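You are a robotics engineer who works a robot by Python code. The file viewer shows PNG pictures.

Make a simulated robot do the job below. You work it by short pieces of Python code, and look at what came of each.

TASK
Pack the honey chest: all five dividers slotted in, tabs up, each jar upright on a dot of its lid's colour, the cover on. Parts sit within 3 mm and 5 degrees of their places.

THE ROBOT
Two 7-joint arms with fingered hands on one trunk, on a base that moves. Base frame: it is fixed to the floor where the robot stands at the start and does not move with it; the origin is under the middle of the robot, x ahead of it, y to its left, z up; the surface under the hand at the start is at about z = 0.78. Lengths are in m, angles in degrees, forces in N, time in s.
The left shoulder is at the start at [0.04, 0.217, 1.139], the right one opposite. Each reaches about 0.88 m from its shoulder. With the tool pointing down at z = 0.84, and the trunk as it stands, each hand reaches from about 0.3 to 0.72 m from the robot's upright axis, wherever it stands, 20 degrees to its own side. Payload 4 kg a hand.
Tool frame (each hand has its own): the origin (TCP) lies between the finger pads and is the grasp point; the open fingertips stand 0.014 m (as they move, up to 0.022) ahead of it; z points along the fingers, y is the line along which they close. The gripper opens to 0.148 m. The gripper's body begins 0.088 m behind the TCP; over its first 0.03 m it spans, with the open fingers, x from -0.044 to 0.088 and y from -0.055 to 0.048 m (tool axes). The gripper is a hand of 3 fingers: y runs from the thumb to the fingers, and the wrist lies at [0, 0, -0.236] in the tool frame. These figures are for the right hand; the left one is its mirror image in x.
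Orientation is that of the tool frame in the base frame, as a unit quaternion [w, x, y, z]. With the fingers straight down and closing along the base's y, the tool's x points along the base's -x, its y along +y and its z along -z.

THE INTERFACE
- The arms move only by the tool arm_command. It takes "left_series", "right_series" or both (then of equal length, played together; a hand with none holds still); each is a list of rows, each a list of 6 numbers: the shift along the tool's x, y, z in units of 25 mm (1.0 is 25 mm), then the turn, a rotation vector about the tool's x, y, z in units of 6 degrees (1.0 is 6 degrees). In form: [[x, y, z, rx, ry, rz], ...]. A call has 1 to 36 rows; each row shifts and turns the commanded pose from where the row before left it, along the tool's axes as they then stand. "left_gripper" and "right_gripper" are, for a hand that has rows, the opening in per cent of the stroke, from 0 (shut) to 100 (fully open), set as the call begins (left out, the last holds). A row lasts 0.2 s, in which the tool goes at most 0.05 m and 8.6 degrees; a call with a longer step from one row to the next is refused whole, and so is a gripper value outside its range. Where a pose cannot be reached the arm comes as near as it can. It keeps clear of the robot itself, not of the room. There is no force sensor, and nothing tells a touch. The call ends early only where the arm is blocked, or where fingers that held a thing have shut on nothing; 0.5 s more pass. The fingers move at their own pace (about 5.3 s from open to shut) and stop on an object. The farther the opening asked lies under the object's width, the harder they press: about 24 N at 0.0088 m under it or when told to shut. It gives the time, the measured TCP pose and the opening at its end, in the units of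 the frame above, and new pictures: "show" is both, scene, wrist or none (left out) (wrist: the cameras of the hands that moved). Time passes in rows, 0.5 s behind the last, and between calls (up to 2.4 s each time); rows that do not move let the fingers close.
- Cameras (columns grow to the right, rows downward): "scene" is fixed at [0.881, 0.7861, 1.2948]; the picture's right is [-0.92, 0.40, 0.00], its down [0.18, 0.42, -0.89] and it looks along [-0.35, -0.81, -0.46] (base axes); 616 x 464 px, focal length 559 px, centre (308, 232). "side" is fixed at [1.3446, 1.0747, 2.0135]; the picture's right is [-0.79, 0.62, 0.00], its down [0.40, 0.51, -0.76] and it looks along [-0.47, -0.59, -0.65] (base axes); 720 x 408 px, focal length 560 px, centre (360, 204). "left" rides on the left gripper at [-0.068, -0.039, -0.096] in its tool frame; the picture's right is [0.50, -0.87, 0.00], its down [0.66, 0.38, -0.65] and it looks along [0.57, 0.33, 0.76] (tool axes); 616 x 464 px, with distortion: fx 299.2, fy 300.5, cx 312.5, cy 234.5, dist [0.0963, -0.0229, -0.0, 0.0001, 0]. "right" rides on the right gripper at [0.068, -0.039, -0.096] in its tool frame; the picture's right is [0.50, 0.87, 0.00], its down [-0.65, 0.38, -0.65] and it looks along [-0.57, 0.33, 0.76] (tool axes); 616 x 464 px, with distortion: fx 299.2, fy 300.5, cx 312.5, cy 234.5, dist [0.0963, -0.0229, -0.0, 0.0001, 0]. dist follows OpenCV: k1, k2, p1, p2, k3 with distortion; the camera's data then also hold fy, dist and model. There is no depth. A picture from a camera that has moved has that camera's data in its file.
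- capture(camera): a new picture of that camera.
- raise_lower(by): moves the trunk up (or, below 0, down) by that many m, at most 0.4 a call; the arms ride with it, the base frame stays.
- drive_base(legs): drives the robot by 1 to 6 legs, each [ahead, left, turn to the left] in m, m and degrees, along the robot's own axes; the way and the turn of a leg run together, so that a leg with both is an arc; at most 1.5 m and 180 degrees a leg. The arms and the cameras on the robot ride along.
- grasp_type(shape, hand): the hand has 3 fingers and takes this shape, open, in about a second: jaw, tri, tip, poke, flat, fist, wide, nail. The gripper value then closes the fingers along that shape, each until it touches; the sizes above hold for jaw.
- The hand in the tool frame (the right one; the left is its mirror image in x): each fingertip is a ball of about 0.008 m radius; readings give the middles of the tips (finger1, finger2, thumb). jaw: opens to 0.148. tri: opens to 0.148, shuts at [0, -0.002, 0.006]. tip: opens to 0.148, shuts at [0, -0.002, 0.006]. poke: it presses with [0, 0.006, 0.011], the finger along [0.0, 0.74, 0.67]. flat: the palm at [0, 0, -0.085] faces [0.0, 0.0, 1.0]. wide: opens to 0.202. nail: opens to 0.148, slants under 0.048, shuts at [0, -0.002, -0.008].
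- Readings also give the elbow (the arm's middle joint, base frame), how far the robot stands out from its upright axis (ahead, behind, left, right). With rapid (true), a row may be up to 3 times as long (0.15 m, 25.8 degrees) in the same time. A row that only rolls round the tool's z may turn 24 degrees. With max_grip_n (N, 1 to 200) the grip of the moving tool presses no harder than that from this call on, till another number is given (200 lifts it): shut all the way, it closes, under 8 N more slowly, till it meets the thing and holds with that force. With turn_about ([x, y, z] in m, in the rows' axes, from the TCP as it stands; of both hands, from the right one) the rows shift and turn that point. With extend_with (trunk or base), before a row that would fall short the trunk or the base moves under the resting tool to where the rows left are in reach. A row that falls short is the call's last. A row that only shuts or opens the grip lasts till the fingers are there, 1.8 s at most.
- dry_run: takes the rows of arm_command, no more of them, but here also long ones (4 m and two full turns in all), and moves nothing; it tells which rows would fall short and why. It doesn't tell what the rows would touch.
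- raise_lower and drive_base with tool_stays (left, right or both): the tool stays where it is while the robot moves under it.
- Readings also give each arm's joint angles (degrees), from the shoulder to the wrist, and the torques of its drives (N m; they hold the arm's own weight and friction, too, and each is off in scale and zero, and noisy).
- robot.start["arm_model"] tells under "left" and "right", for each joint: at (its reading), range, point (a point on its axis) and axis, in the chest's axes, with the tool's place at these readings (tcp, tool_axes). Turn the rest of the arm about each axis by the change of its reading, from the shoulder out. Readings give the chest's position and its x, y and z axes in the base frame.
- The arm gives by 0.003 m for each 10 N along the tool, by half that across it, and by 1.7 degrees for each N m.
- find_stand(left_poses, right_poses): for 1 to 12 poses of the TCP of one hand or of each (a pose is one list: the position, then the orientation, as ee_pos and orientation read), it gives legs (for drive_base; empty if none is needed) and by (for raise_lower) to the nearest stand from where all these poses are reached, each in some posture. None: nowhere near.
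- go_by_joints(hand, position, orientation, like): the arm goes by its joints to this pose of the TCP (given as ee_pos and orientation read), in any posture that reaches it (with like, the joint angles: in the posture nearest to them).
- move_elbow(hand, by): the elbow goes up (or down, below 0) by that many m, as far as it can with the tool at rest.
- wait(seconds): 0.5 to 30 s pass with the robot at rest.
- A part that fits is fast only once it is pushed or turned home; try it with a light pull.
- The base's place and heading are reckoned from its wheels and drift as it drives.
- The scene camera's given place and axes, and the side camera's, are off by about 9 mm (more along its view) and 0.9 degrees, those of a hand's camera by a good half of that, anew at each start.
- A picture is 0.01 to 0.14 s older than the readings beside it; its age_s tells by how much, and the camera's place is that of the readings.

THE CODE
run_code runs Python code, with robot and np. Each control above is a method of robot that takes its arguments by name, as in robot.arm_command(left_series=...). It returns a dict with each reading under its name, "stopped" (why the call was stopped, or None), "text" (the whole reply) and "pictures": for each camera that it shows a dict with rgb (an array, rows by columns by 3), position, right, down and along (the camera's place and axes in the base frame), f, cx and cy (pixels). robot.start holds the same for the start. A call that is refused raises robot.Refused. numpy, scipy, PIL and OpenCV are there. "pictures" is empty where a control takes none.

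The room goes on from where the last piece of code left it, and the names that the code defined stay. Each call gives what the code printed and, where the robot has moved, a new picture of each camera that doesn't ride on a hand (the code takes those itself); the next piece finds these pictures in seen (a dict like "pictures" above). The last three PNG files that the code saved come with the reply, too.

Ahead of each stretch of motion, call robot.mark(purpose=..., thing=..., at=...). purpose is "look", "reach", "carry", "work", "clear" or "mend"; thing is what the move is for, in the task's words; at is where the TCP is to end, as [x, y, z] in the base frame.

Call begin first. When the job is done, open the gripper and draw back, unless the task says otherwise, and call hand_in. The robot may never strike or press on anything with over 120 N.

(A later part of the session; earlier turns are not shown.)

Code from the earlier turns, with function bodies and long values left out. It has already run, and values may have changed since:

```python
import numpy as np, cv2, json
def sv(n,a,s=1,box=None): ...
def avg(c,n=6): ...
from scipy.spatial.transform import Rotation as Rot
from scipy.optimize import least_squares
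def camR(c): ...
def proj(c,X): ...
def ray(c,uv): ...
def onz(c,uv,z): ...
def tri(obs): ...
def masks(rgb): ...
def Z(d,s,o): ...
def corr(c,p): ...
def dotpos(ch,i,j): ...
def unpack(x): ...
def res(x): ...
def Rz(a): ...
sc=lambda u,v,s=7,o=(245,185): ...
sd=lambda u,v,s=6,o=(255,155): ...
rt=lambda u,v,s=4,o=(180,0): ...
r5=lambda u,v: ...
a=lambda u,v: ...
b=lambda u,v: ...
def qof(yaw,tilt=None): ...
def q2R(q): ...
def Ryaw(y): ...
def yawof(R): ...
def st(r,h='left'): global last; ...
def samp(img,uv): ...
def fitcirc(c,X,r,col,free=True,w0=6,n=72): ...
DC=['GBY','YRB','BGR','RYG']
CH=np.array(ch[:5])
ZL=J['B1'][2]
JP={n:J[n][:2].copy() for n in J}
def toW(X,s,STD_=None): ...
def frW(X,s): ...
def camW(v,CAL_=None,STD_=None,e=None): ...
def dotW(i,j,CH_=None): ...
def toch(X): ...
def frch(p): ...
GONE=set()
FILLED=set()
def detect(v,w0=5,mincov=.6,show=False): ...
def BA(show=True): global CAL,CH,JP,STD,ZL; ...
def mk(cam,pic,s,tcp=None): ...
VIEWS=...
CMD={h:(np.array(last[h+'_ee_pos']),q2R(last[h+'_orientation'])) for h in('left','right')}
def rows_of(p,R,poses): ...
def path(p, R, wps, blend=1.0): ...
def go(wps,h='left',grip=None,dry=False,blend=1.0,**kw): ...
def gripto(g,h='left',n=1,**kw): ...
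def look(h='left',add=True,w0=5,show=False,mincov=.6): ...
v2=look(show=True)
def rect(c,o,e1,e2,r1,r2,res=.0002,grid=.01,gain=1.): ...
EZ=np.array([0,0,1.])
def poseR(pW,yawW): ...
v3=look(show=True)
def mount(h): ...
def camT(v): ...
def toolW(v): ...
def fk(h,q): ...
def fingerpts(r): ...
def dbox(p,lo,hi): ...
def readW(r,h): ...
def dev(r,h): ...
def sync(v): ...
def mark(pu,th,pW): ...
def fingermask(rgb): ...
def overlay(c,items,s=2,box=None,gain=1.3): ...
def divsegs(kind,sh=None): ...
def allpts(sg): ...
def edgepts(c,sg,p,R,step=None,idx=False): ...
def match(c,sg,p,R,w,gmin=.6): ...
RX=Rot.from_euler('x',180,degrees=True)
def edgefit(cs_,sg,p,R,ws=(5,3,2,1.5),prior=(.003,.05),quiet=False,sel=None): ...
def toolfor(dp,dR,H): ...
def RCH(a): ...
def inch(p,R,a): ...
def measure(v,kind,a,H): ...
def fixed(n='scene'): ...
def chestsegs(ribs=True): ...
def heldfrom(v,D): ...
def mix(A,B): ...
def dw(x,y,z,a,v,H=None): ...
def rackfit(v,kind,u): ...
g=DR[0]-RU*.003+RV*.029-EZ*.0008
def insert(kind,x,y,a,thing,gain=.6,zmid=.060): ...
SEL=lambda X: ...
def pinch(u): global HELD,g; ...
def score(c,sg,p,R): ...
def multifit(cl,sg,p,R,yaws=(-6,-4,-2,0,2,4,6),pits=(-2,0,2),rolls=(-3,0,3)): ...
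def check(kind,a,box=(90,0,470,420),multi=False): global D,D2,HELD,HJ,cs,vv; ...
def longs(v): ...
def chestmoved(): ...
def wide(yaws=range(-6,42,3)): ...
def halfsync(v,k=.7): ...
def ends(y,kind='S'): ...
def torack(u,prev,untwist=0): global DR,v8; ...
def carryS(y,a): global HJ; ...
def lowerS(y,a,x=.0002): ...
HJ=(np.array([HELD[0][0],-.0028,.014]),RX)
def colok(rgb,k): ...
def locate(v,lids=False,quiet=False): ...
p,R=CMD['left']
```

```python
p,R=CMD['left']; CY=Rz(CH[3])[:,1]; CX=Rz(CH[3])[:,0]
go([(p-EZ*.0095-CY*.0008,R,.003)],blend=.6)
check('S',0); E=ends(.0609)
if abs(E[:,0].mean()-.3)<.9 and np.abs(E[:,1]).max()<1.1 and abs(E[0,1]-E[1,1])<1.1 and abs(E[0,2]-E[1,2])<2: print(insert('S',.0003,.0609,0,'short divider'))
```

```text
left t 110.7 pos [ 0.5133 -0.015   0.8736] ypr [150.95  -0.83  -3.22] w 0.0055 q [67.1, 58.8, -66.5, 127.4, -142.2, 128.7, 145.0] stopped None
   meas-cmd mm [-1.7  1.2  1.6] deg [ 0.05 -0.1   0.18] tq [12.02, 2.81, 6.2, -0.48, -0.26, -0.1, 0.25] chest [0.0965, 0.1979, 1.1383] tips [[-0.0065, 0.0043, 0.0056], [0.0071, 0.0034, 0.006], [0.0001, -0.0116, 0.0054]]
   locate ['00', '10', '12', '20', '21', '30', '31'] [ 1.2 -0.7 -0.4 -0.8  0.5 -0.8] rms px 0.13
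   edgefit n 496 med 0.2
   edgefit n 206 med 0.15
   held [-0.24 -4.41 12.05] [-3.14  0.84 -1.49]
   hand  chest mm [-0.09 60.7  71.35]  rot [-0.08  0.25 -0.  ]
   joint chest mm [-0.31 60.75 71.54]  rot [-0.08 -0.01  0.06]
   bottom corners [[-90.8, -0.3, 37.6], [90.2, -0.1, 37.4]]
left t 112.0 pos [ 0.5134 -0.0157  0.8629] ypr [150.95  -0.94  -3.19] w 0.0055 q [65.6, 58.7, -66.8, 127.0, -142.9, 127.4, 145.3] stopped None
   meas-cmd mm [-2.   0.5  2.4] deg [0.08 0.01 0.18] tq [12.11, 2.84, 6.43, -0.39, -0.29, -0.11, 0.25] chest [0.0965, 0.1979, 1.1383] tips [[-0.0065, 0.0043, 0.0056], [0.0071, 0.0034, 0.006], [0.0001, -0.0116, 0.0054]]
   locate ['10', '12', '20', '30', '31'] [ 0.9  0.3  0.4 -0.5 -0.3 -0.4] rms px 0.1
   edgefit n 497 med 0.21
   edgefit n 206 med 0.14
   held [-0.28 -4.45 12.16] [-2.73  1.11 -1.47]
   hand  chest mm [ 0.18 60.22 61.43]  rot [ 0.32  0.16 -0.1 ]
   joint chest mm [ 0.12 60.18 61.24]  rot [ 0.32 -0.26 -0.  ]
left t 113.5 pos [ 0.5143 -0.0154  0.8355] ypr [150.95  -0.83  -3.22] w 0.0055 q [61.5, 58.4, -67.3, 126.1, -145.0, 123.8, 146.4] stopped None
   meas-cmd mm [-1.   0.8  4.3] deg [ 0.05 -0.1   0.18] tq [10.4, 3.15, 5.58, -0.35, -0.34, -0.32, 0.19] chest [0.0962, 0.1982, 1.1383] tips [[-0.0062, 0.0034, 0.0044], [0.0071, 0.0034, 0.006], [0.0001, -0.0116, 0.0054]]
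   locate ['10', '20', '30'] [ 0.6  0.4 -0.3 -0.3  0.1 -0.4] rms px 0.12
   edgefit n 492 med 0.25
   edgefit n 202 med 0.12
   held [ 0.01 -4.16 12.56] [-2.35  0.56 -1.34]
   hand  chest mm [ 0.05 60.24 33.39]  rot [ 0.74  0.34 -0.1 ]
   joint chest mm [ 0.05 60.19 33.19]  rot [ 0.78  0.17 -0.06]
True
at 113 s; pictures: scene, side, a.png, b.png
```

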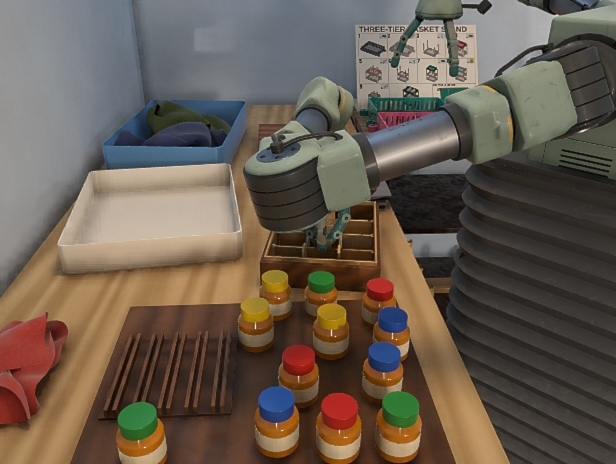

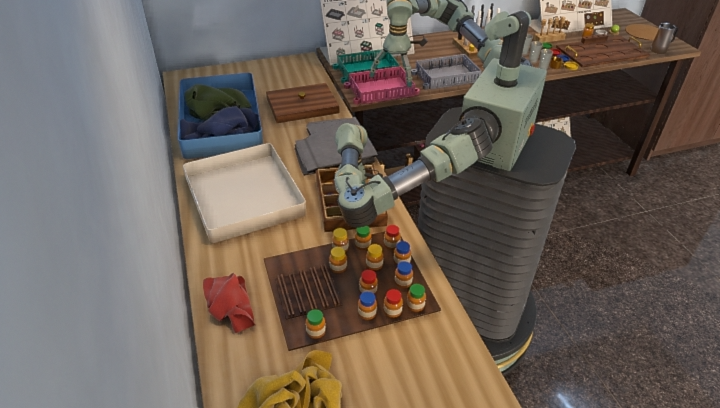

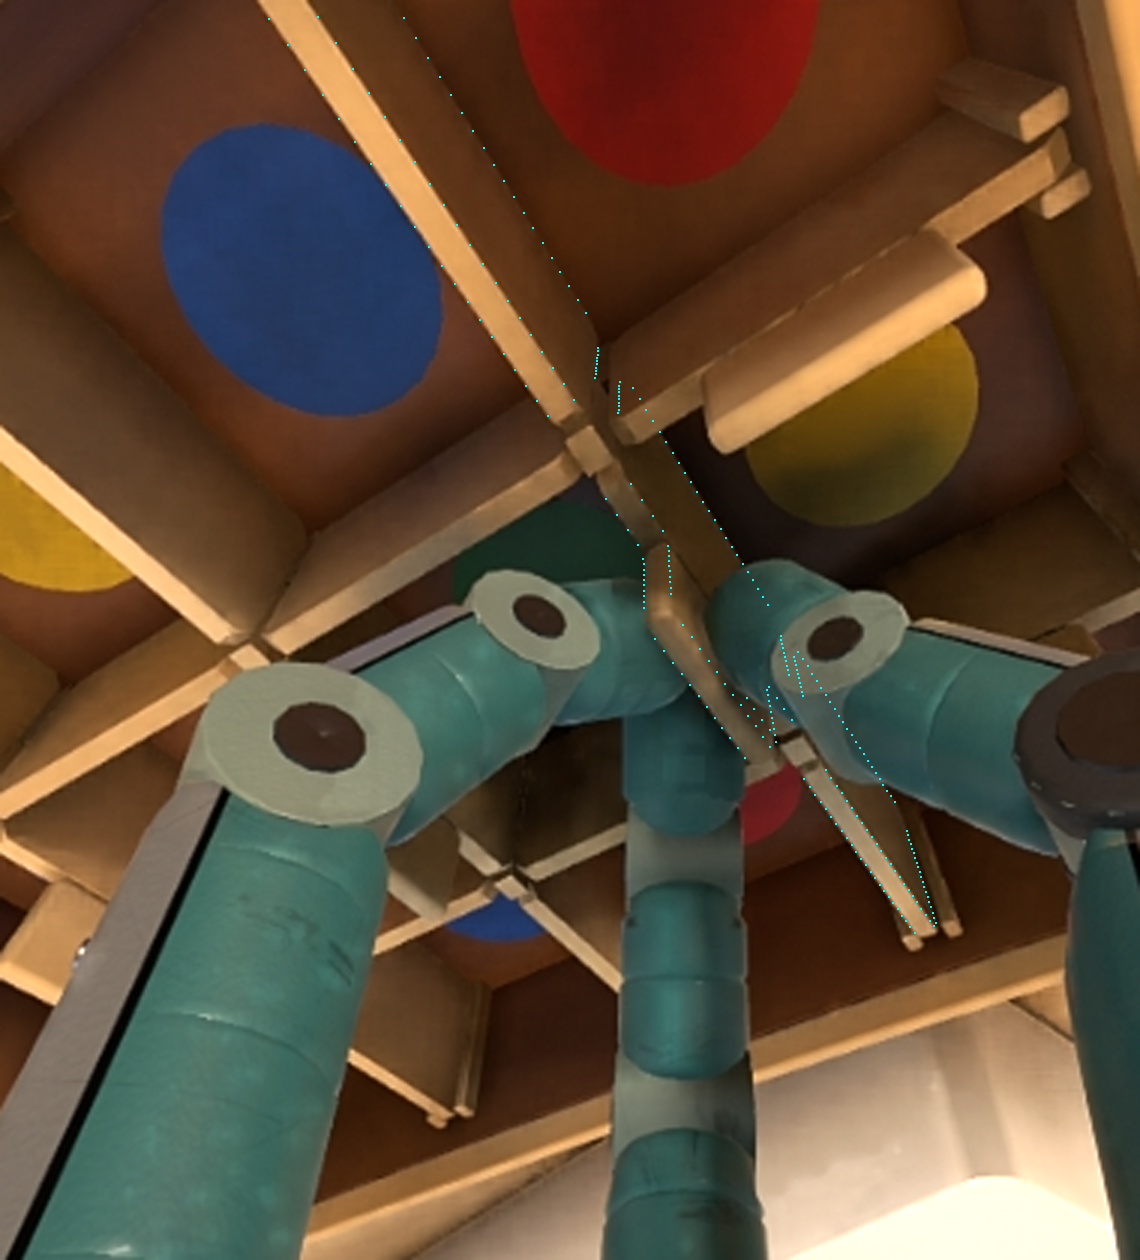

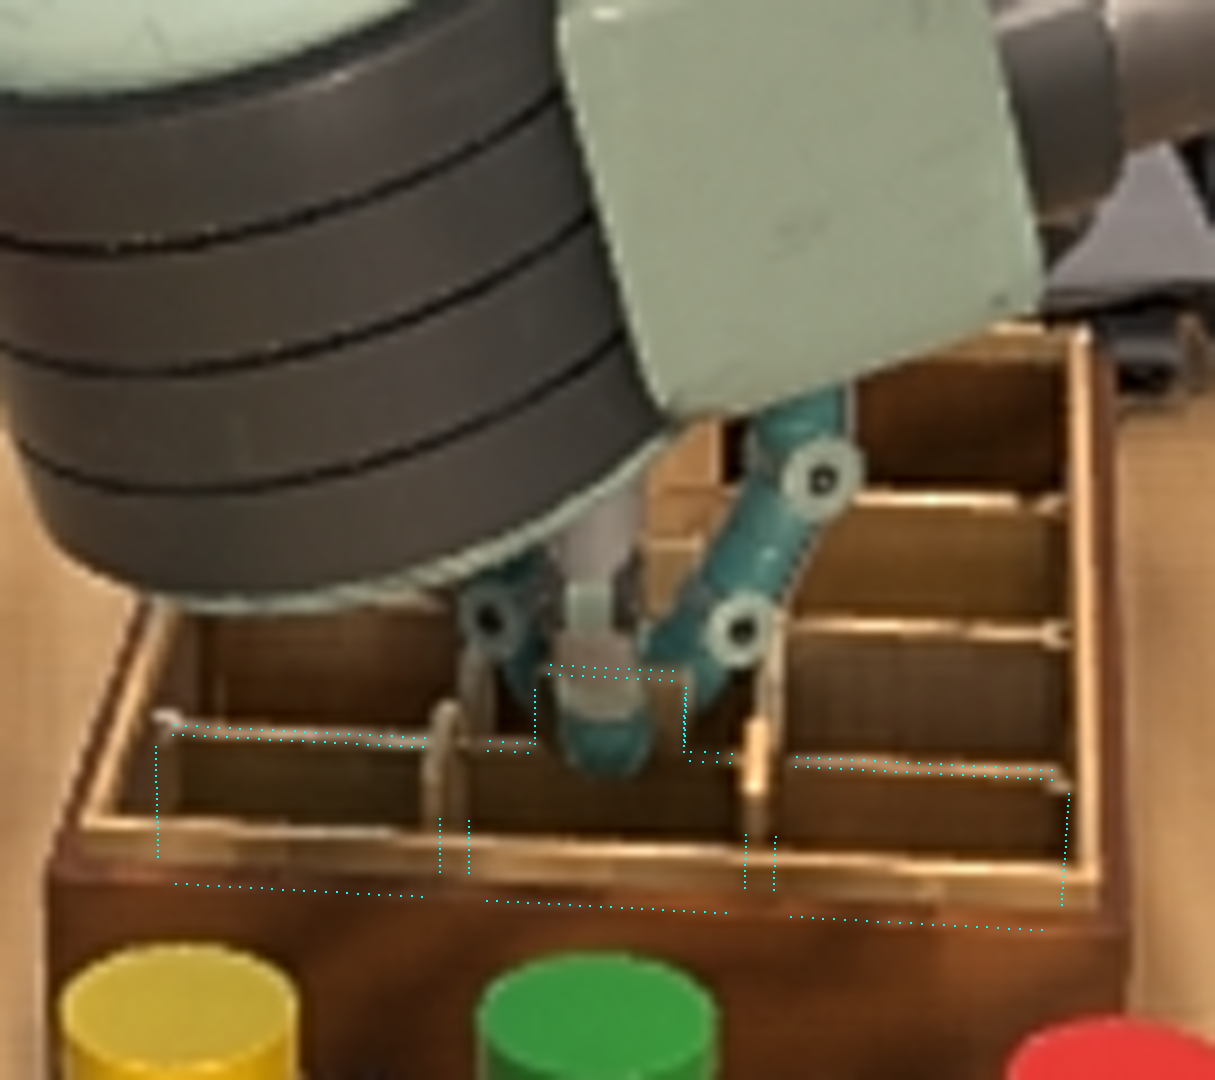

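```python
ims=[]
for c,n in[(camW(VIEWS[0]),'B3'),(camW(v2),'Y1'),(camW(v3),'Y2')]:
    X=np.r_[JP[n],0]; d=X-c['position']; d[2]=0; d/=np.linalg.norm(d); e=np.cross(d,EZ)
    ims.append(np.hstack([rect(c,X-d*k,e,EZ,(-.035,.035),(.775,.88),.00022,gain=1.5) for k in(0,.02,.0255)]))
sv('a.png',np.vstack(ims))
print(JP,ZL,CH)
```

```text
{'B1': array([0.5286, 0.2465]), 'B2': array([0.5787, 0.3101]), 'B3': array([0.7299, 0.3339]), 'G1': array([0.5793, 0.1216]), 'G2': array([0.6065, 0.3942]), 'G3': array([0.875 , 0.3002]), 'R1': array([0.5074, 0.1743]), 'R2': array([0.6789, 0.2746]), 'R3': array([0.6698, 0.3705]), 'Y1': array([0.6431, 0.0917]), 'Y2': array([0.6945, 0.1516]), 'Y3': array([0.6024, 0.2074])} 0.8547512992082514 [ 0.4851 -0.0682  0.7892 -0.5014  0.0609]
at 113 s; pictures: a.png
```

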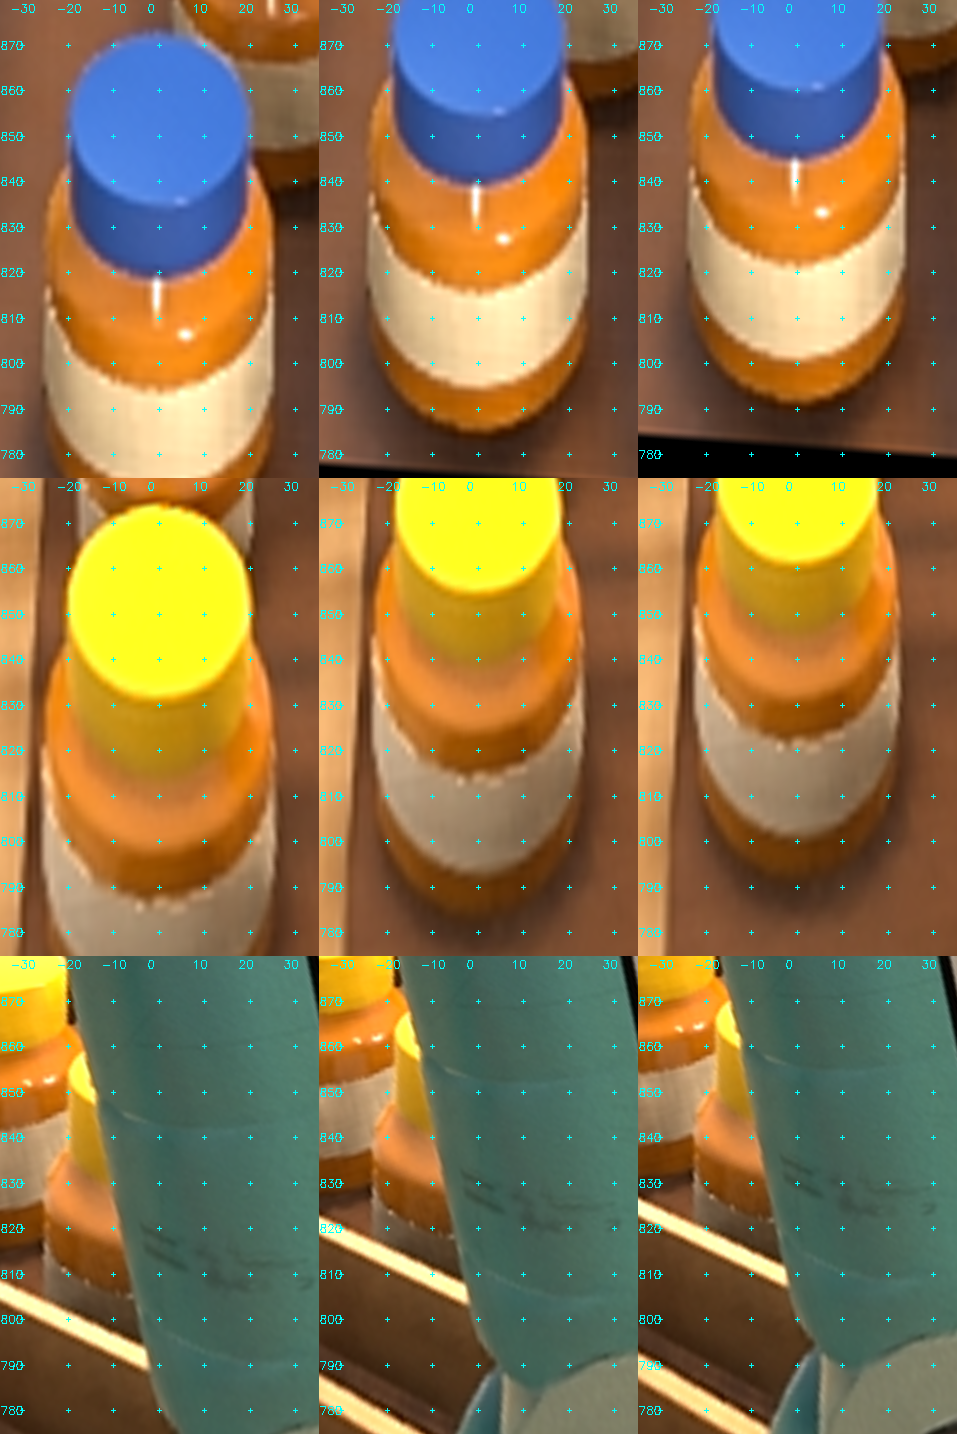

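```python
JH=.065; ZIN=CH[2]+JH
def dcyl(p,c,r,zt):
    a=np.maximum(np.linalg.norm(p[:,:2]-c[:2],axis=1)-r,0); return np.hypot(a,np.maximum(p[:,2]-zt,0))
def clear_(xy,zt,yaw,r,others,dep=.006):
    F=np.r_[xy[:2],zt-dep+.006]+Ryaw(yaw).apply(fingerpts(r).reshape(-1,3)); d=[.03]
    for c,z in others: d.append(min(dcyl(F,c,.02,z).min(),dcyl(F,c,.0255,z-.02).min()))
    q=toch(F)-EZ*CH[2]
    for x in(-.0305,.0305):
        for y in(-.0915,.0915): d.append(dbox(q,[x-.0025,y-.015,0],[x+.0025,y+.015,.052]).min())
    for y in(-.061,0,.061): d.append(dbox(q,[-.015,y-.0025,0],[.015,y+.0025,.052]).min())
    return (min(d)-.008)*1000
ys=np.arange(-30,181,10); print('      ',ys)
for i in range(4):
    for j in range(3):
        oth=[(dotW(a,b),ZIN) for a in range(4) for b in range(3) if (a,b)!=(i,j)]
        print(i,j,DC[i][j],np.round([clear_(dotW(i,j),ZIN,y+1.3,.031,oth) for y in ys],1))
```

```text
[-30 -20 -10   0  10  20  30  40  50  60  70  80  90 100 110 120 130 140 150 160 170 180]
0 0 G [-0.9  1.6  5.9  5.7  0.2 -3.3 -4.4 -3.3 -2.  -2.  -2.  -2.  -1.9  0.9  5.4  7.4  2.7 -0.5 -1.6 -1.  -3.3 -4.4]
0 1 B [-0.9 -1.  -3.3 -4.4 -3.3 -3.3 -4.4 -3.3 -2.  -2.  -2.  -2.  -1.9 -1.  -3.3 -4.4 -3.3 -2.  -2.  -2.  -3.3 -4.4]
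0 2 Y [-0.9 -1.  -3.3 -4.4 -3.3 -3.3 -4.4 -3.3  0.2  5.7  5.8  1.6 -0.9 -1.  -3.3 -4.4 -3.3 -1.  -1.6 -0.5  2.7  7.4]
1 0 Y [-1.6 -0.5  2.7  5.7  0.2 -3.3 -4.4 -3.3 -0.5 -1.6 -0.5 -3.3 -4.4 -3.3  0.2  5.7  2.7 -0.5 -1.6 -0.5 -3.3 -4.4]
1 1 R [-2.  -2.  -3.3 -4.4 -3.3 -3.3 -4.4 -3.3 -1.  -1.6 -1.  -3.3 -4.4 -3.3 -3.3 -4.4 -3.3 -2.  -2.  -2.  -3.3 -4.4]
1 2 B [-1.6 -0.5 -3.3 -4.4 -3.3 -3.3 -4.4 -3.3  0.2  5.7  0.2 -3.3 -4.4 -3.3 -3.3 -4.4 -3.3 -0.5 -1.6 -0.5  2.7  5.7]
2 0 B [-1.6 -0.5  2.7  5.7  0.2 -3.3 -4.4 -3.3 -0.5 -1.6 -0.5 -3.3 -4.4 -3.3  0.2  5.7  2.7 -0.5 -1.6 -0.5 -3.3 -4.4]
2 1 G [-2.  -2.  -3.3 -4.4 -3.3 -3.3 -4.4 -3.3 -1.  -1.6 -1.  -3.3 -4.4 -3.3 -3.3 -4.4 -3.3 -2.  -2.  -2.  -3.3 -4.4]
2 2 R [-1.6 -0.5 -3.3 -4.4 -3.3 -3.3 -4.4 -3.3  0.2  5.7  0.2 -3.3 -4.4 -3.3 -3.3 -4.4 -3.3 -0.5 -1.6 -0.5  2.7  5.7]
3 0 R [-1.6 -0.5  2.7  7.4  5.4  0.9 -1.9 -2.  -2.  -2.  -2.  -3.3 -4.4 -3.3  0.2  5.7  5.8  1.6 -0.9 -1.  -3.3 -4.4]
3 1 Y [-2.  -2.  -3.3 -4.4 -3.3 -1.  -1.9 -2.  -2.  -2.  -2.  -3.3 -4.4 -3.3 -3.3 -4.4 -3.3 -1.  -0.9 -1.  -3.3 -4.4]
3 2 G [-1.6 -1.  -3.3 -4.4 -3.3 -1.  -0.9  1.6  5.9  5.7  0.2 -3.3 -4.4 -3.3 -3.3 -4.4 -3.3 -1.  -0.9  1.6  5.9  5.7]
at 113 s; pictures: none, as the robot has not moved
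```

```python
print('      ',ys)
for i in range(4):
    oth=[(dotW(a,1),ZIN) for a in range(4) if a!=i]
    print(i,1,DC[i][1],np.round([clear_(dotW(i,1),ZIN,y+1.3,.030,oth,.0045) for y in ys],1))
PLAN=[('G3',2,1),('B3',0,1),('R2',1,1),('Y2',3,1),('Y1',0,2),('B2',1,2),('R3',2,2),('G2',3,2),('G1',0,0),('Y3',1,0),('B1',2,0),('R1',3,0)]
for k,(n,i,j) in enumerate(PLAN):
    oth=[(JP[m],ZL) for m,_,_ in PLAN[k+1:]]
    print(n,np.round([clear_(JP[n],ZL,y+1.3,.034,oth) for y in ys]).astype(int))
```

```text
[-30 -20 -10   0  10  20  30  40  50  60  70  80  90 100 110 120 130 140 150 160 170 180]
0 1 B [ 0.7  0.5  0.5  0.5  0.5 -1.8 -2.8 -1.8 -0.5 -0.5 -0.5 -0.5 -0.2  0.5  0.5 -0.3 -0.5 -0.5 -0.5 -0.5 -0.5 -0.3]
1 1 R [-0.5 -0.5 -0.5 -0.2  0.5 -1.8 -2.8 -1.8  0.5  0.7  0.5 -1.8 -2.8 -1.8  0.5 -0.2 -0.5 -0.5 -0.5 -0.5 -0.5 -0.2]
2 1 G [-0.5 -0.5 -0.5 -0.2  0.5 -1.8 -2.8 -1.8  0.5  0.7  0.5 -1.8 -2.8 -1.8  0.5 -0.2 -0.5 -0.5 -0.5 -0.5 -0.5 -0.2]
3 1 Y [-0.5 -0.5 -0.5 -0.3  0.5  0.5 -0.2 -0.5 -0.5 -0.5 -0.5 -1.8 -2.8 -1.8  0.5  0.5  0.5  0.5  0.7  0.5  0.5  0.5]
G3 [22 22 22 22 22 22 22 22 22 22 22 22 22 22 22 22 22 22 22 22 22 22]
B3 [10  5  1  1  3  7 14 21 17 11  8  7  9  5  1  1  3  7 14 21 17 11]
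R2 [22 22 22 22 22 22 22 22 22 22 22 22 22 22 22 22 22 22 22 22 22 22]
Y2 [14 18 22 22 22 22 22 22 17 12  8  7  9 14 20 22 22 22 22 22 17 12]
Y1 [14  8  3  1  1  4 10 16 22 22 22 21 14  8  3  1  1  4 10 16 22 22]
B2 [16 19 22 22 22 21 17 15 17 14 10  9 10 14 20 22 22 22 22 22 21 14]
R3 [16  9  3  0 -1  1  5 11 18 22 22 22 16  9  3  0 -1  1  5 11 18 22]
G2 [22 22 22 22 22 22 22 22 22 22 22 22 22 22 22 22 22 22 22 22 22 22]
G1 [22 18 16 17 20 22 18 16 16 19 22 22 22 18 16 17 20 22 22 22 22 22]
Y3 [22 17 13 11 12 16 22 22 22 22 22 22 22 17 13 11 12 16 22 22 22 22]
B1 [11  9 10 13 17 22 22 22 22 22 17 11  7  5  5  9 14 21 22 22 22 22]
R1 [22 22 22 22 22 22 22 22 22 22 22 22 22 22 22 22 22 22 22 22 22 22]
at 113 s; pictures: none, as the robot has not moved
```

```python
def jarsegs():
    sg=[]; an=np.linspace(0,2*np.pi,37)[:-1]; dl=np.radians(2.5)
    for r,z,top in[(.0199,0,1),(.02,-.0152,0),(.0256,-.0333,0),(.0256,-.0533,0)]:
        for a in an:
            n=np.array([np.cos(a),np.sin(a),0]); f=lambda b:[r*np.cos(b),r*np.sin(b),z]; sg.append((f(a-dl),f(a+dl),EZ if top else n-.15*EZ,n-.15*EZ,2))
    return sg
JS=jarsegs(); I3=Rot.identity(); CN={'G':'green','B':'blue','R':'red','Y':'yellow'}
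YJ=np.degrees(CH[3])+90
def hoverjar(n,yaw,first=False,op=32):
    global vh
    p,R=CMD['left']; X=np.r_[JP[n],ZL]
    mark('reach',CN[n[0]]+' jar',X)
    go([(p+EZ*.02,R,.015),(np.r_[p[:2],.905],R,.03),(np.r_[X[:2],.91],Ryaw(yaw),.045),(X+EZ*.027,Ryaw(yaw),.02)],grip=op)
    vh=look(add=False); c=camW(vh); f=fitcirc(c,X,.0199,n[0],w0=10,free=False)
    print('   lid off',np.round((f['X']-X)*1000,1),'cov',round(f['cov'],2),'lid-tool',np.round((f['X']-toolW(vh)[0])*1000,1),'free r',round(fitcirc(c,f['X'],.0199,n[0],w0=4)['r']*1000,2))
    sv('a.png',overlay(c,[(JS,f['X'],I3)],2)); return f
p,R=CMD['left']; mark('clear','short divider',np.r_[p[:2],.905]); gripto(14)
f=hoverjar('G3',YJ); print(last['left_elbow'])
sv('b.png',fixed()['rgb'],7,(245,185,405,305))
```

```text
left t 114.6 pos [ 0.5138 -0.0149  0.8336] ypr [150.95  -0.94  -3.19] w 0.0205 q [61.2, 58.3, -67.4, 126.0, -145.2, 123.5, 146.5] stopped None
   meas-cmd mm [-1.5  1.3  2.4] deg [0.08 0.01 0.18] tq [12.6, 4.63, 6.44, 0.04, -0.19, -0.01, 0.2] chest [0.0964, 0.1979, 1.1383] tips [[-0.0157, 0.0088, 0.0058], [0.0141, 0.0102, 0.0057], [-0.0006, -0.0183, 0.0061]]
left t 118.8 pos [0.8701 0.3133 0.8829] ypr [62.67  0.14  0.22] w 0.0475 q [59.3, 100.5, -72.9, 69.3, -108.8, 95.3, -23.0] stopped None
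   meas-cmd mm [-2.7  3.2  1.1] deg [-0.02  0.26  0.43] tq [3.01, 10.73, 6.12, -2.01, -0.17, -0.18, 0.25] chest [0.0967, 0.1987, 1.1381] tips [[-0.0282, 0.0153, 0.0066], [0.0282, 0.0163, 0.0061], [0.0006, -0.0317, 0.0061]]
   lid off [-0.6  1.9  0. ] cov 0.6 lid-tool [  2.8  -0.6 -26.9] free r 19.6
[0.6236, 0.44, 1.166]
at 119 s; pictures: scene, side, a.png, b.png
```

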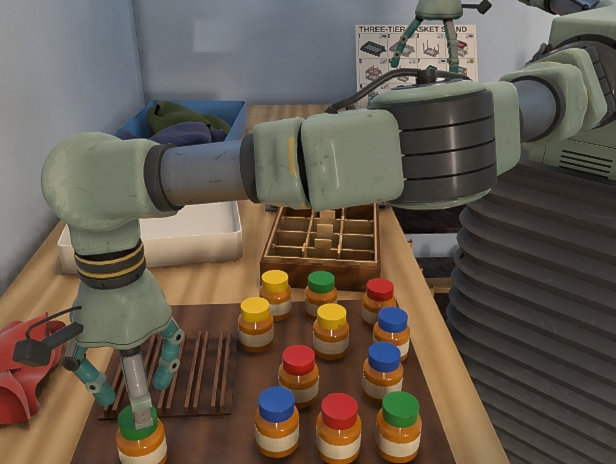

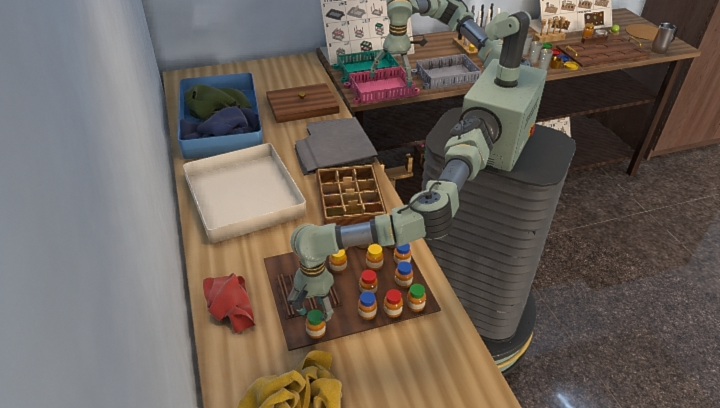

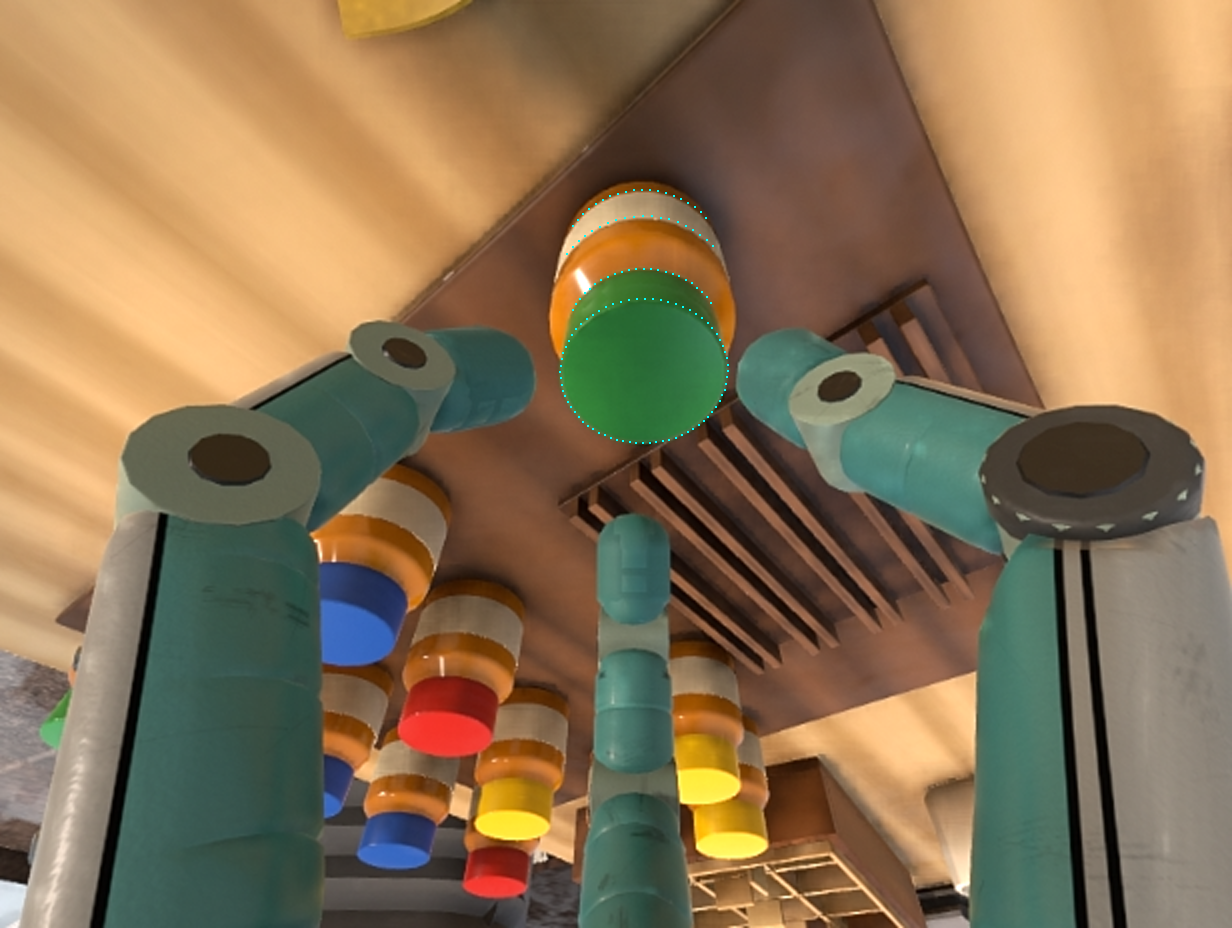

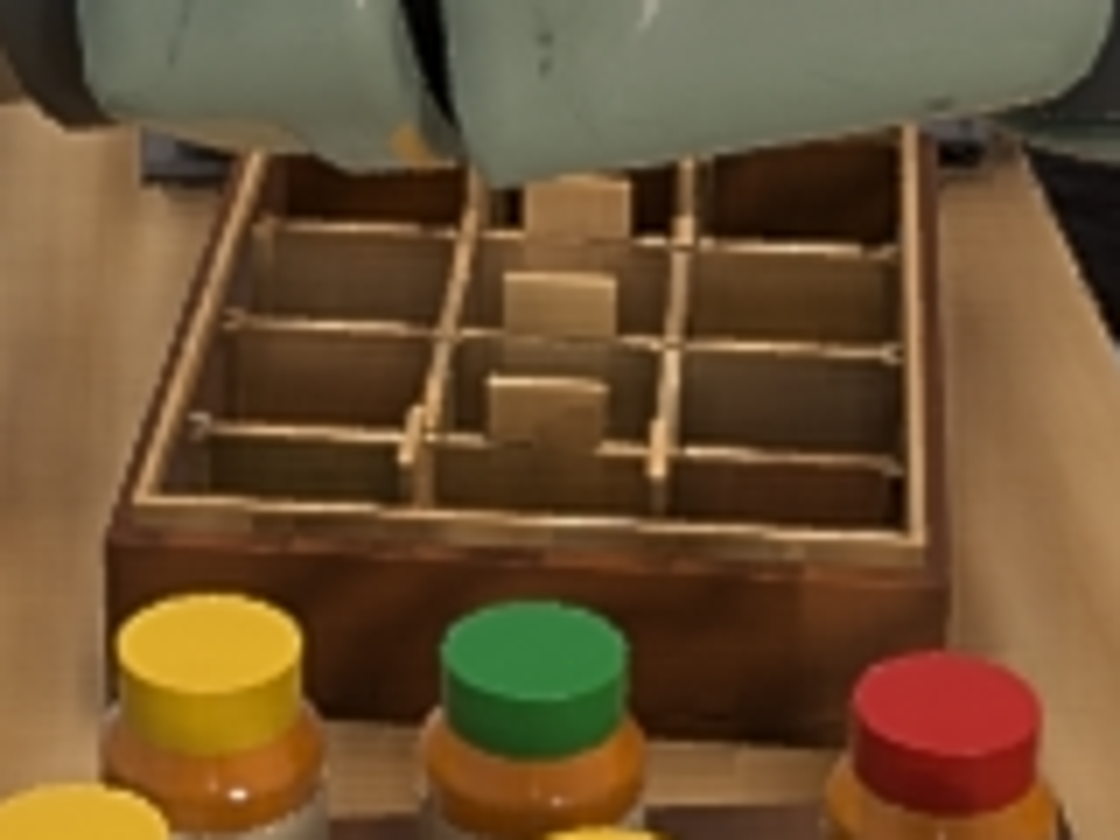

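```python
def jarfit(v,H,ws=(8,5,3,2,1.5),pr=.003):
    F=edgefit([camT(v)],JS,*H,ws=ws,prior=(pr,np.array([.04,.04,1e-4])),quiet=True)
    print('   jar in hand',np.round(F[0]*1000,1),np.round(np.degrees((F[1]*RX).as_rotvec()),1),'score',round(score(camT(v),JS,*F))); return F
def gripjar(n,f,yaw,dep=.0045):
    global g,HJ
    halfsync(vh,.85); g=f['X']+EZ*(.006-dep)
    go([(g+EZ*.016,Ryaw(yaw),.01),(g,Ryaw(yaw),.011)],blend=.8)
    v=look(add=False); H0=jarfit(v,([0,0,.006-dep],RX))
    r=gripto(0,max_grip_n=16); GONE.add(n)
    v=look(add=False); HJ=jarfit(v,H0); sv('a.png',overlay(camT(v),[(JS,*HJ)],4,(170,70,470,330))); return r
gripjar('G3',f,YJ);
```

```text
sync mm [-3.3  2.5 -0.1] [0.04 0.28 0.33]
left t 120.2 pos [0.8728 0.3135 0.8563] ypr [62.1   0.18 -0.29] w 0.0475 q [58.9, 99.4, -77.3, 68.5, -104.5, 88.9, -21.4] stopped None
   meas-cmd mm [0.6 1.5 0. ] deg [-0.3  -0.17 -0.14] tq [2.35, 9.92, 6.44, -2.73, -0.27, -0.22, 0.25] chest [0.0967, 0.1987, 1.1381] tips [[-0.0282, 0.0153, 0.0066], [0.0282, 0.0163, 0.0061], [0.0006, -0.0317, 0.0061]]
   jar in hand [ 1.2 -1.4  1.7] [-0.6  0.2  0. ] score 86
left t 121.5 pos [0.8729 0.3133 0.8558] ypr [62.1   0.18 -0.29] w 0.0345 q [58.9, 99.4, -77.4, 68.5, -104.5, 88.8, -21.4] stopped None
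   meas-cmd mm [ 0.7  1.3 -0.5] deg [-0.3  -0.17 -0.14] tq [2.92, 11.17, 6.27, -2.01, -0.15, -0.14, 0.27] chest [0.0969, 0.1987, 1.1381] tips [[-0.0209, 0.0122, 0.0048], [0.0218, 0.0125, 0.0043], [-0.0002, -0.0247, 0.0067]]
   jar in hand [0.5 0.1 0.8] [-0.7  0.2 -0. ] score 70
at 122 s; pictures: scene, side, a.png
```

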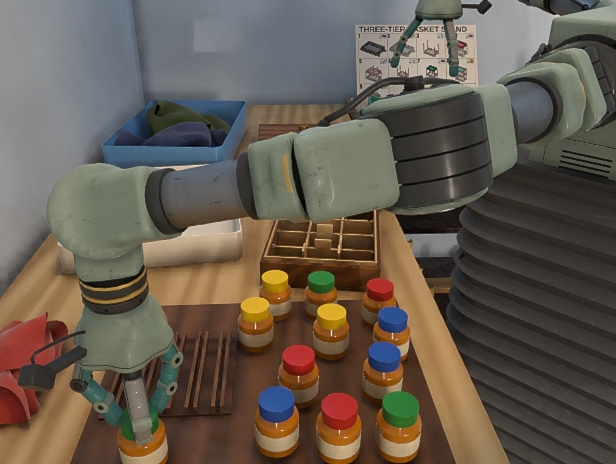

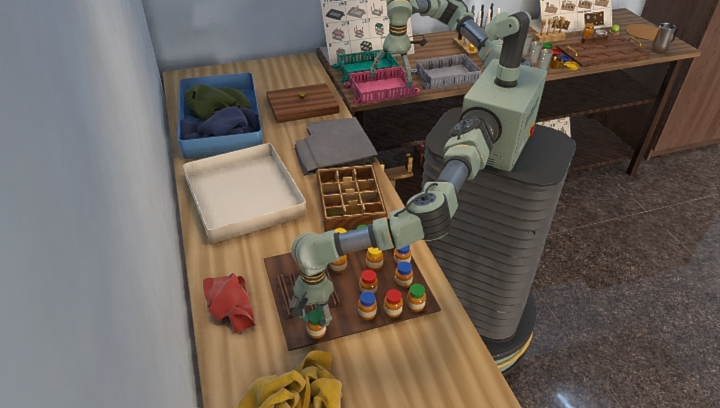

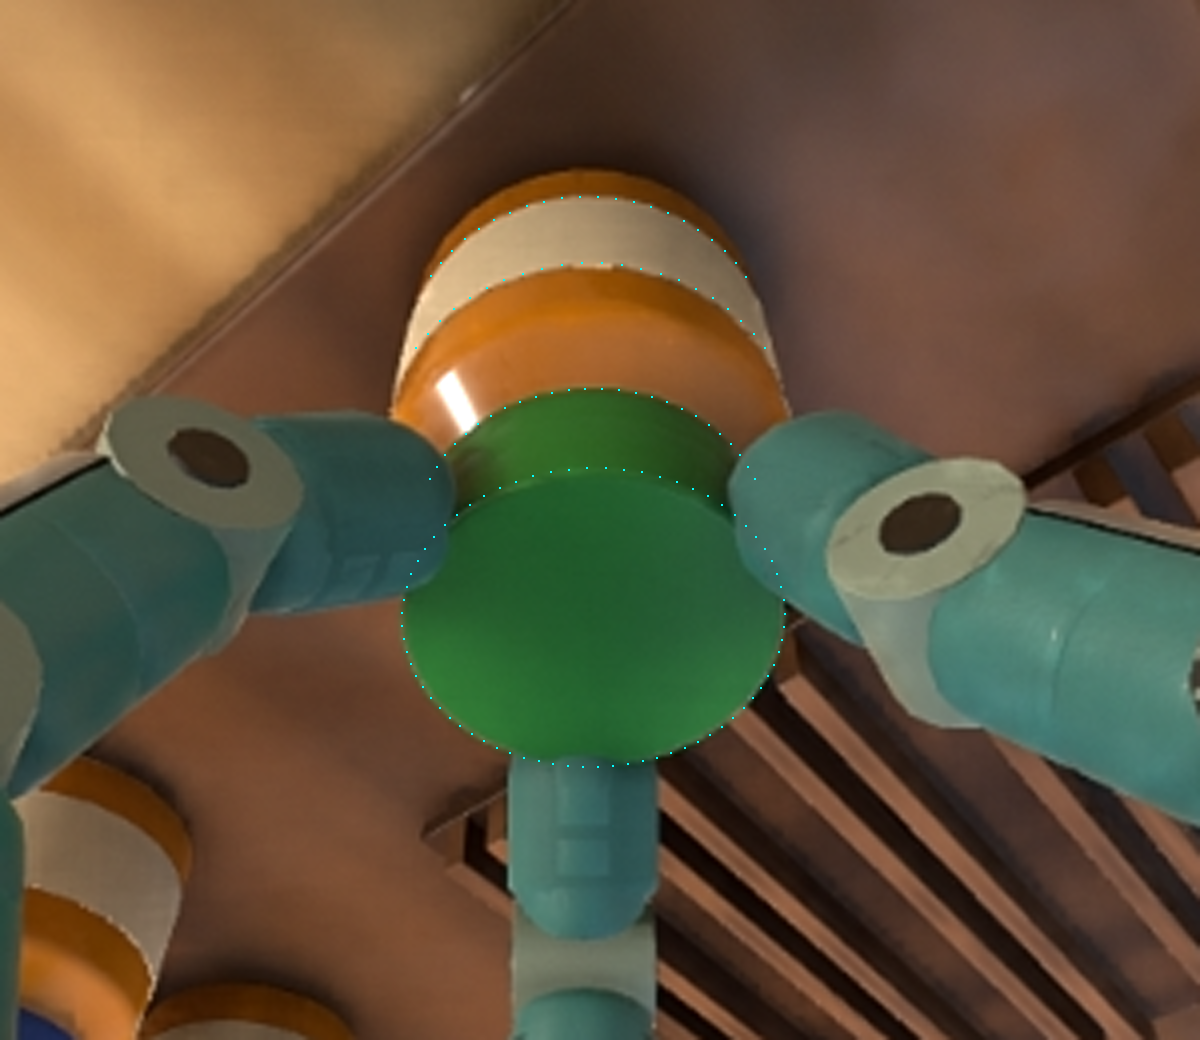

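```python
mark('carry','green jar',dotW(2,1)+EZ*.066)
go([(g+EZ*.02,Ryaw(YJ),.01)],blend=.8)
v=look(add=False); HJ=jarfit(v,HJ); sv('a.png',overlay(camT(v),[(JS,*HJ)],4,(170,70,470,330))); sv('b.png',fixed()['rgb'],9,(70,350,200,464))
```

```text
left t 122.9 pos [0.8726 0.3129 0.8763] ypr [62.1   0.18 -0.29] w 0.0345 q [58.5, 100.4, -73.7, 69.1, -107.1, 92.9, -22.7] stopped None
   meas-cmd mm [0.4 0.9 0. ] deg [-0.3  -0.17 -0.14] tq [2.68, 11.37, 7.1, -2.58, -0.27, -0.13, 0.23] chest [0.097, 0.1987, 1.1381] tips [[-0.0209, 0.0122, 0.0048], [0.0206, 0.0125, 0.0053], [-0.0002, -0.0247, 0.0067]]
   jar in hand [0.5 0.1 0.9] [-0.7  0.1  0. ] score 68
at 123 s; pictures: scene, side, a.png, b.png
```

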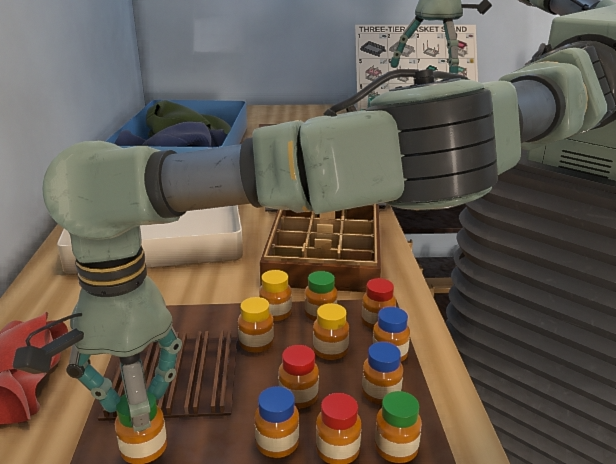

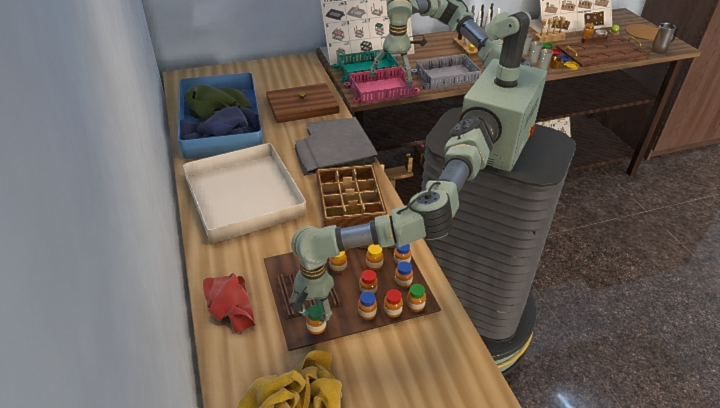

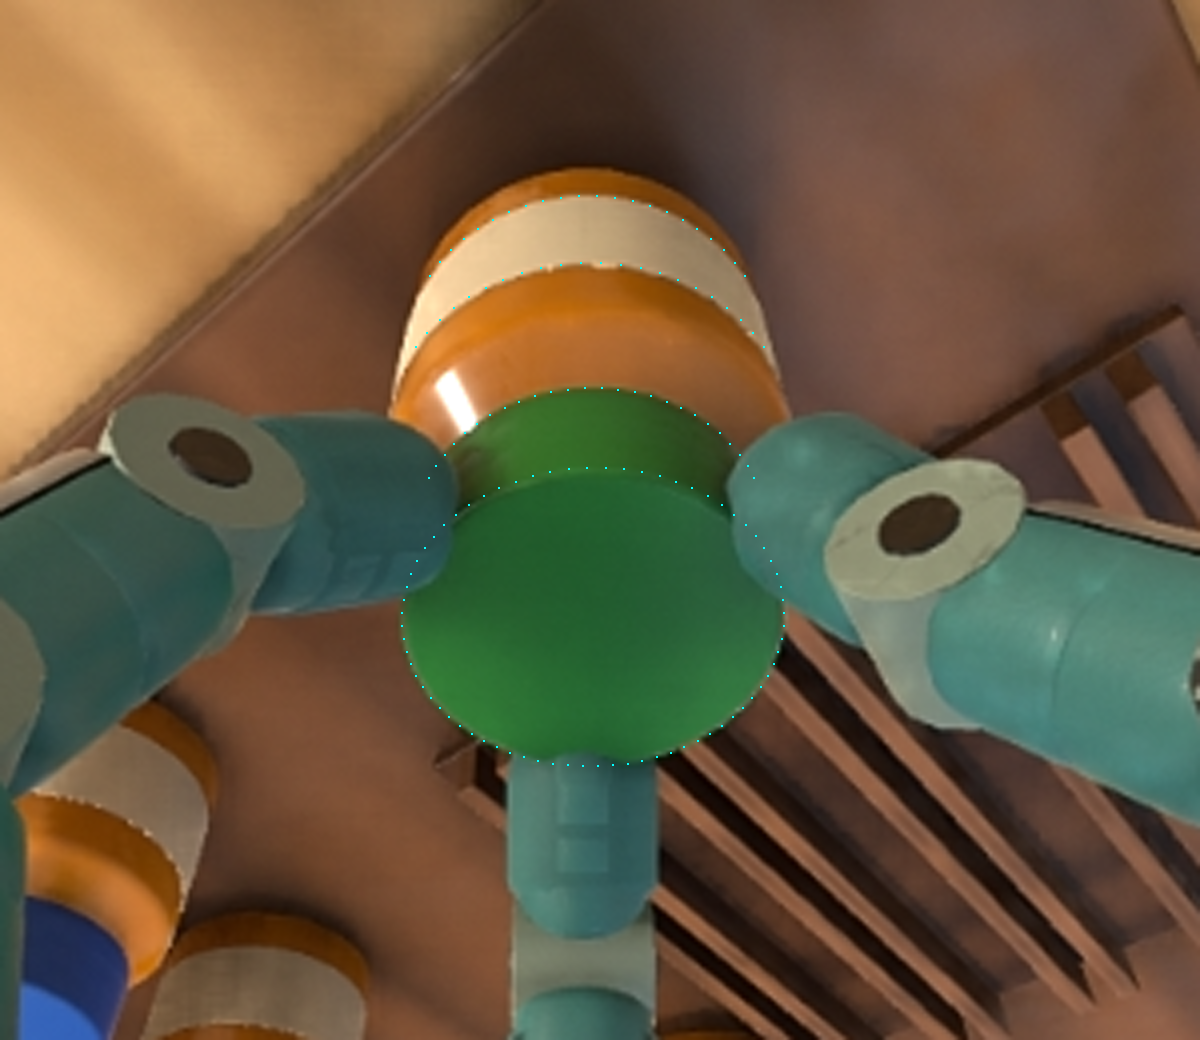

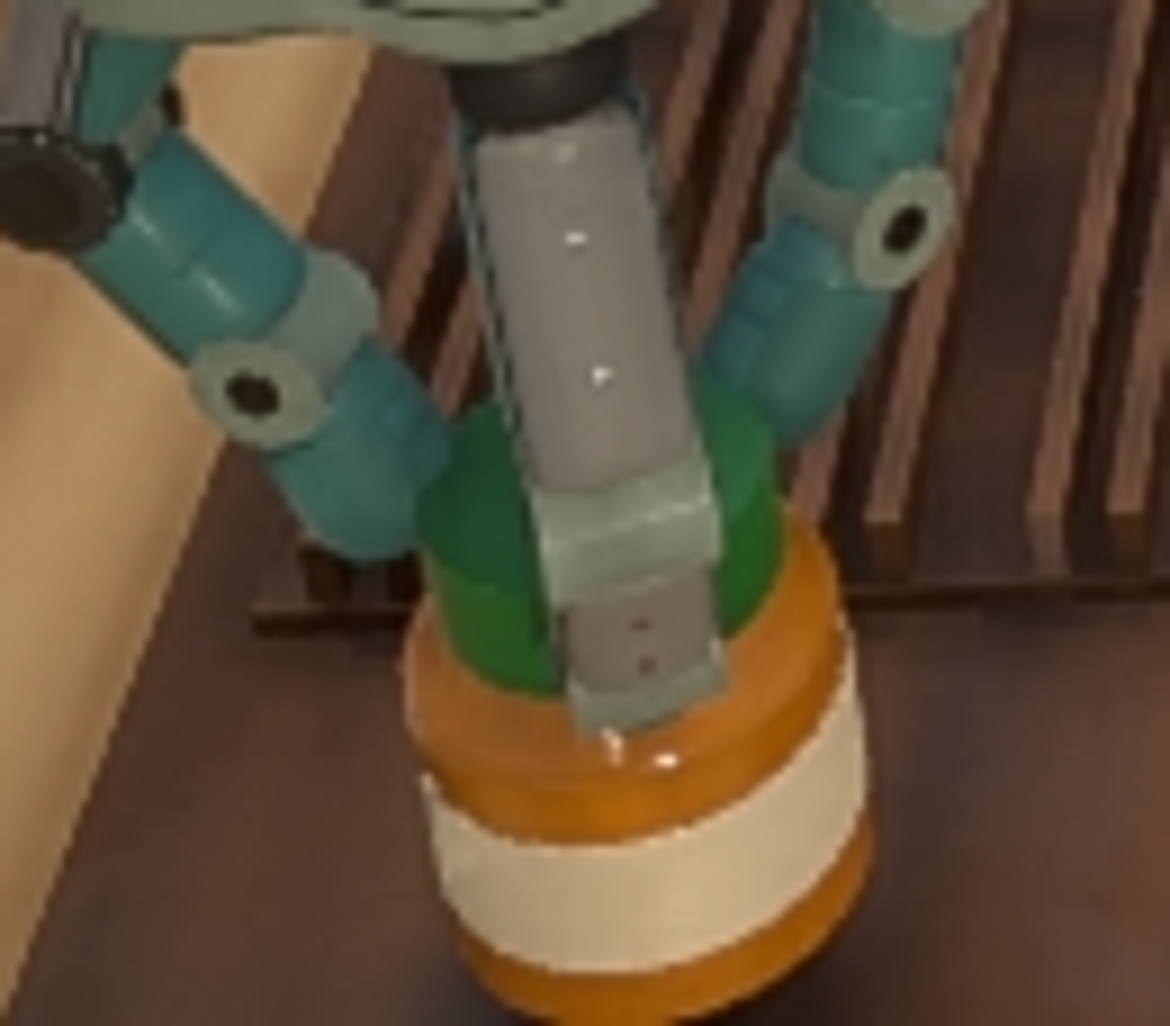

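```python
PLACED={}
def jarpose(i,j,zb,yaw,v,H=None):
    H=H or HJ; Rj=Ryaw(yaw)*RX; p,R=toolfor(dotW(i,j)+EZ*(JH+zb),Rj,H); return p,R,v
def locate(v,lids=True,quiet=False):
    LS=chestsegs(False); LA=CH[:3]+RCH(0).apply(allpts(LS))
    for w0 in(7,3):
        c=camW(v); A=[]
        cand=[('%d%d'%(i,j),dotW(i,j),.0189,DC[i][j]) for i in range(4) for j in range(3) if (i,j) not in FILLED]
        cand+=[('p%d%d'%k,X,.0198,DC[k[0]][k[1]]) for k,X in PLACED.items()]+[(n,np.r_[JP[n],ZL],.0198,n[0]) for n in JP if lids and n not in GONE]
        for n,X,r,col in cand:
            f=fitcirc(c,X,r,col,w0=w0,free=False)
            if f and f['cov']>.3 and np.linalg.norm(f['X']-X)<(.005 if w0>3 else .0018): A.append((n,X,r,f['pts']))
        ix,q,N=match(c,LS,CH[:3],RCH(0),min(w0,4),gmin=2)
        if not A and len(ix)<20: print('   locate: nothing'); return False
        def F(e):
            c=camW(v,e=e); d=[(np.linalg.norm(onz(c,q_,X[2])[:,:2]-X[:2],axis=1)-r)/(np.linalg.norm(X-c['position'])/300)/(.6 if n[0].isdigit() else 2.5) for n,X,r,q_ in A]
            l=((proj(c,LA[ix])-q)*N).sum(1); l=np.sign(l)*np.sqrt(np.log1p(l*l))/3
            return np.concatenate(d+[l,e[:3]/.0015,e[3:]/.002])
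        o=least_squares(F,v.get('e',np.zeros(6)),x_scale=.001); v['e']=o.x
    if not quiet: print('   locate',[a[0] for a in A],'lip',len(ix),np.round(o.x*1000,1))
    return True
def jarcheck(i,j):
    global vv,HJ
    vv=look(add=False); locate(vv); HJ=jarfit(vv,HJ,ws=(6,4,3,2,1.5)); p,R=toolW(vv); Jp,JR=p+R.apply(HJ[0]),R*HJ[1]
    top=(toch(Jp)-toch(dotW(i,j)))*1000; bot=(toch(Jp-JR.apply([0,0,JH]))-toch(dotW(i,j)))*1000
    print('   jar top',np.round(top,1),'bottom',np.round(bot,1))
    sv('a.png',overlay(camW(vv),[(JS,Jp,JR),(chestsegs(False),CH[:3],RCH(0))],2)); return top,bot
def carryjar(n,i,j,yaw,zb=.058):
    p,R=CMD['left']; t=jarpose(i,j,zb,yaw,.015); mark('carry',CN[n[0]]+' jar',dotW(i,j)+EZ*.066)
    go([(np.r_[p[:2],max(p[2]+.001,.875)],R,.015),(np.r_[p[:2],.945],R,.028),(np.r_[t[0][:2],.945],t[1],.04),t])
    return jarcheck(i,j)
carryjar('G3',2,1,YJ); print(last['left_elbow'])
```

```text
left t 127.5 pos [ 0.5023 -0.0357  0.9139] ypr [62.16  0.22 -0.81] w 0.0345 q [72.2, 56.5, -64.4, 127.9, -140.4, 131.5, 57.5] stopped None
   meas-cmd mm [-1.4  1.8  0.8] deg [-0.33  0.06 -0.08] tq [13.56, 2.38, 6.97, -1.29, -0.26, -0.09, 0.13] chest [0.0973, 0.1973, 1.139] tips [[-0.0209, 0.0122, 0.0048], [0.0221, 0.013, 0.0052], [-0.0002, -0.0247, 0.0067]]
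   locate ['12', '20', '22', '30', '31'] lip 241 [ 0.3  0.2  0.3  0.1  0.9 -1.5]
   jar in hand [1.2 0.5 1.4] [-0.3 -0.6  0. ] score 68
   jar top [ -0.7  -0.2 121.6] bottom [-0.1  0.2 56.6]
[0.6601, 0.1887, 1.0832]
at 128 s; pictures: scene, side, a.png
```

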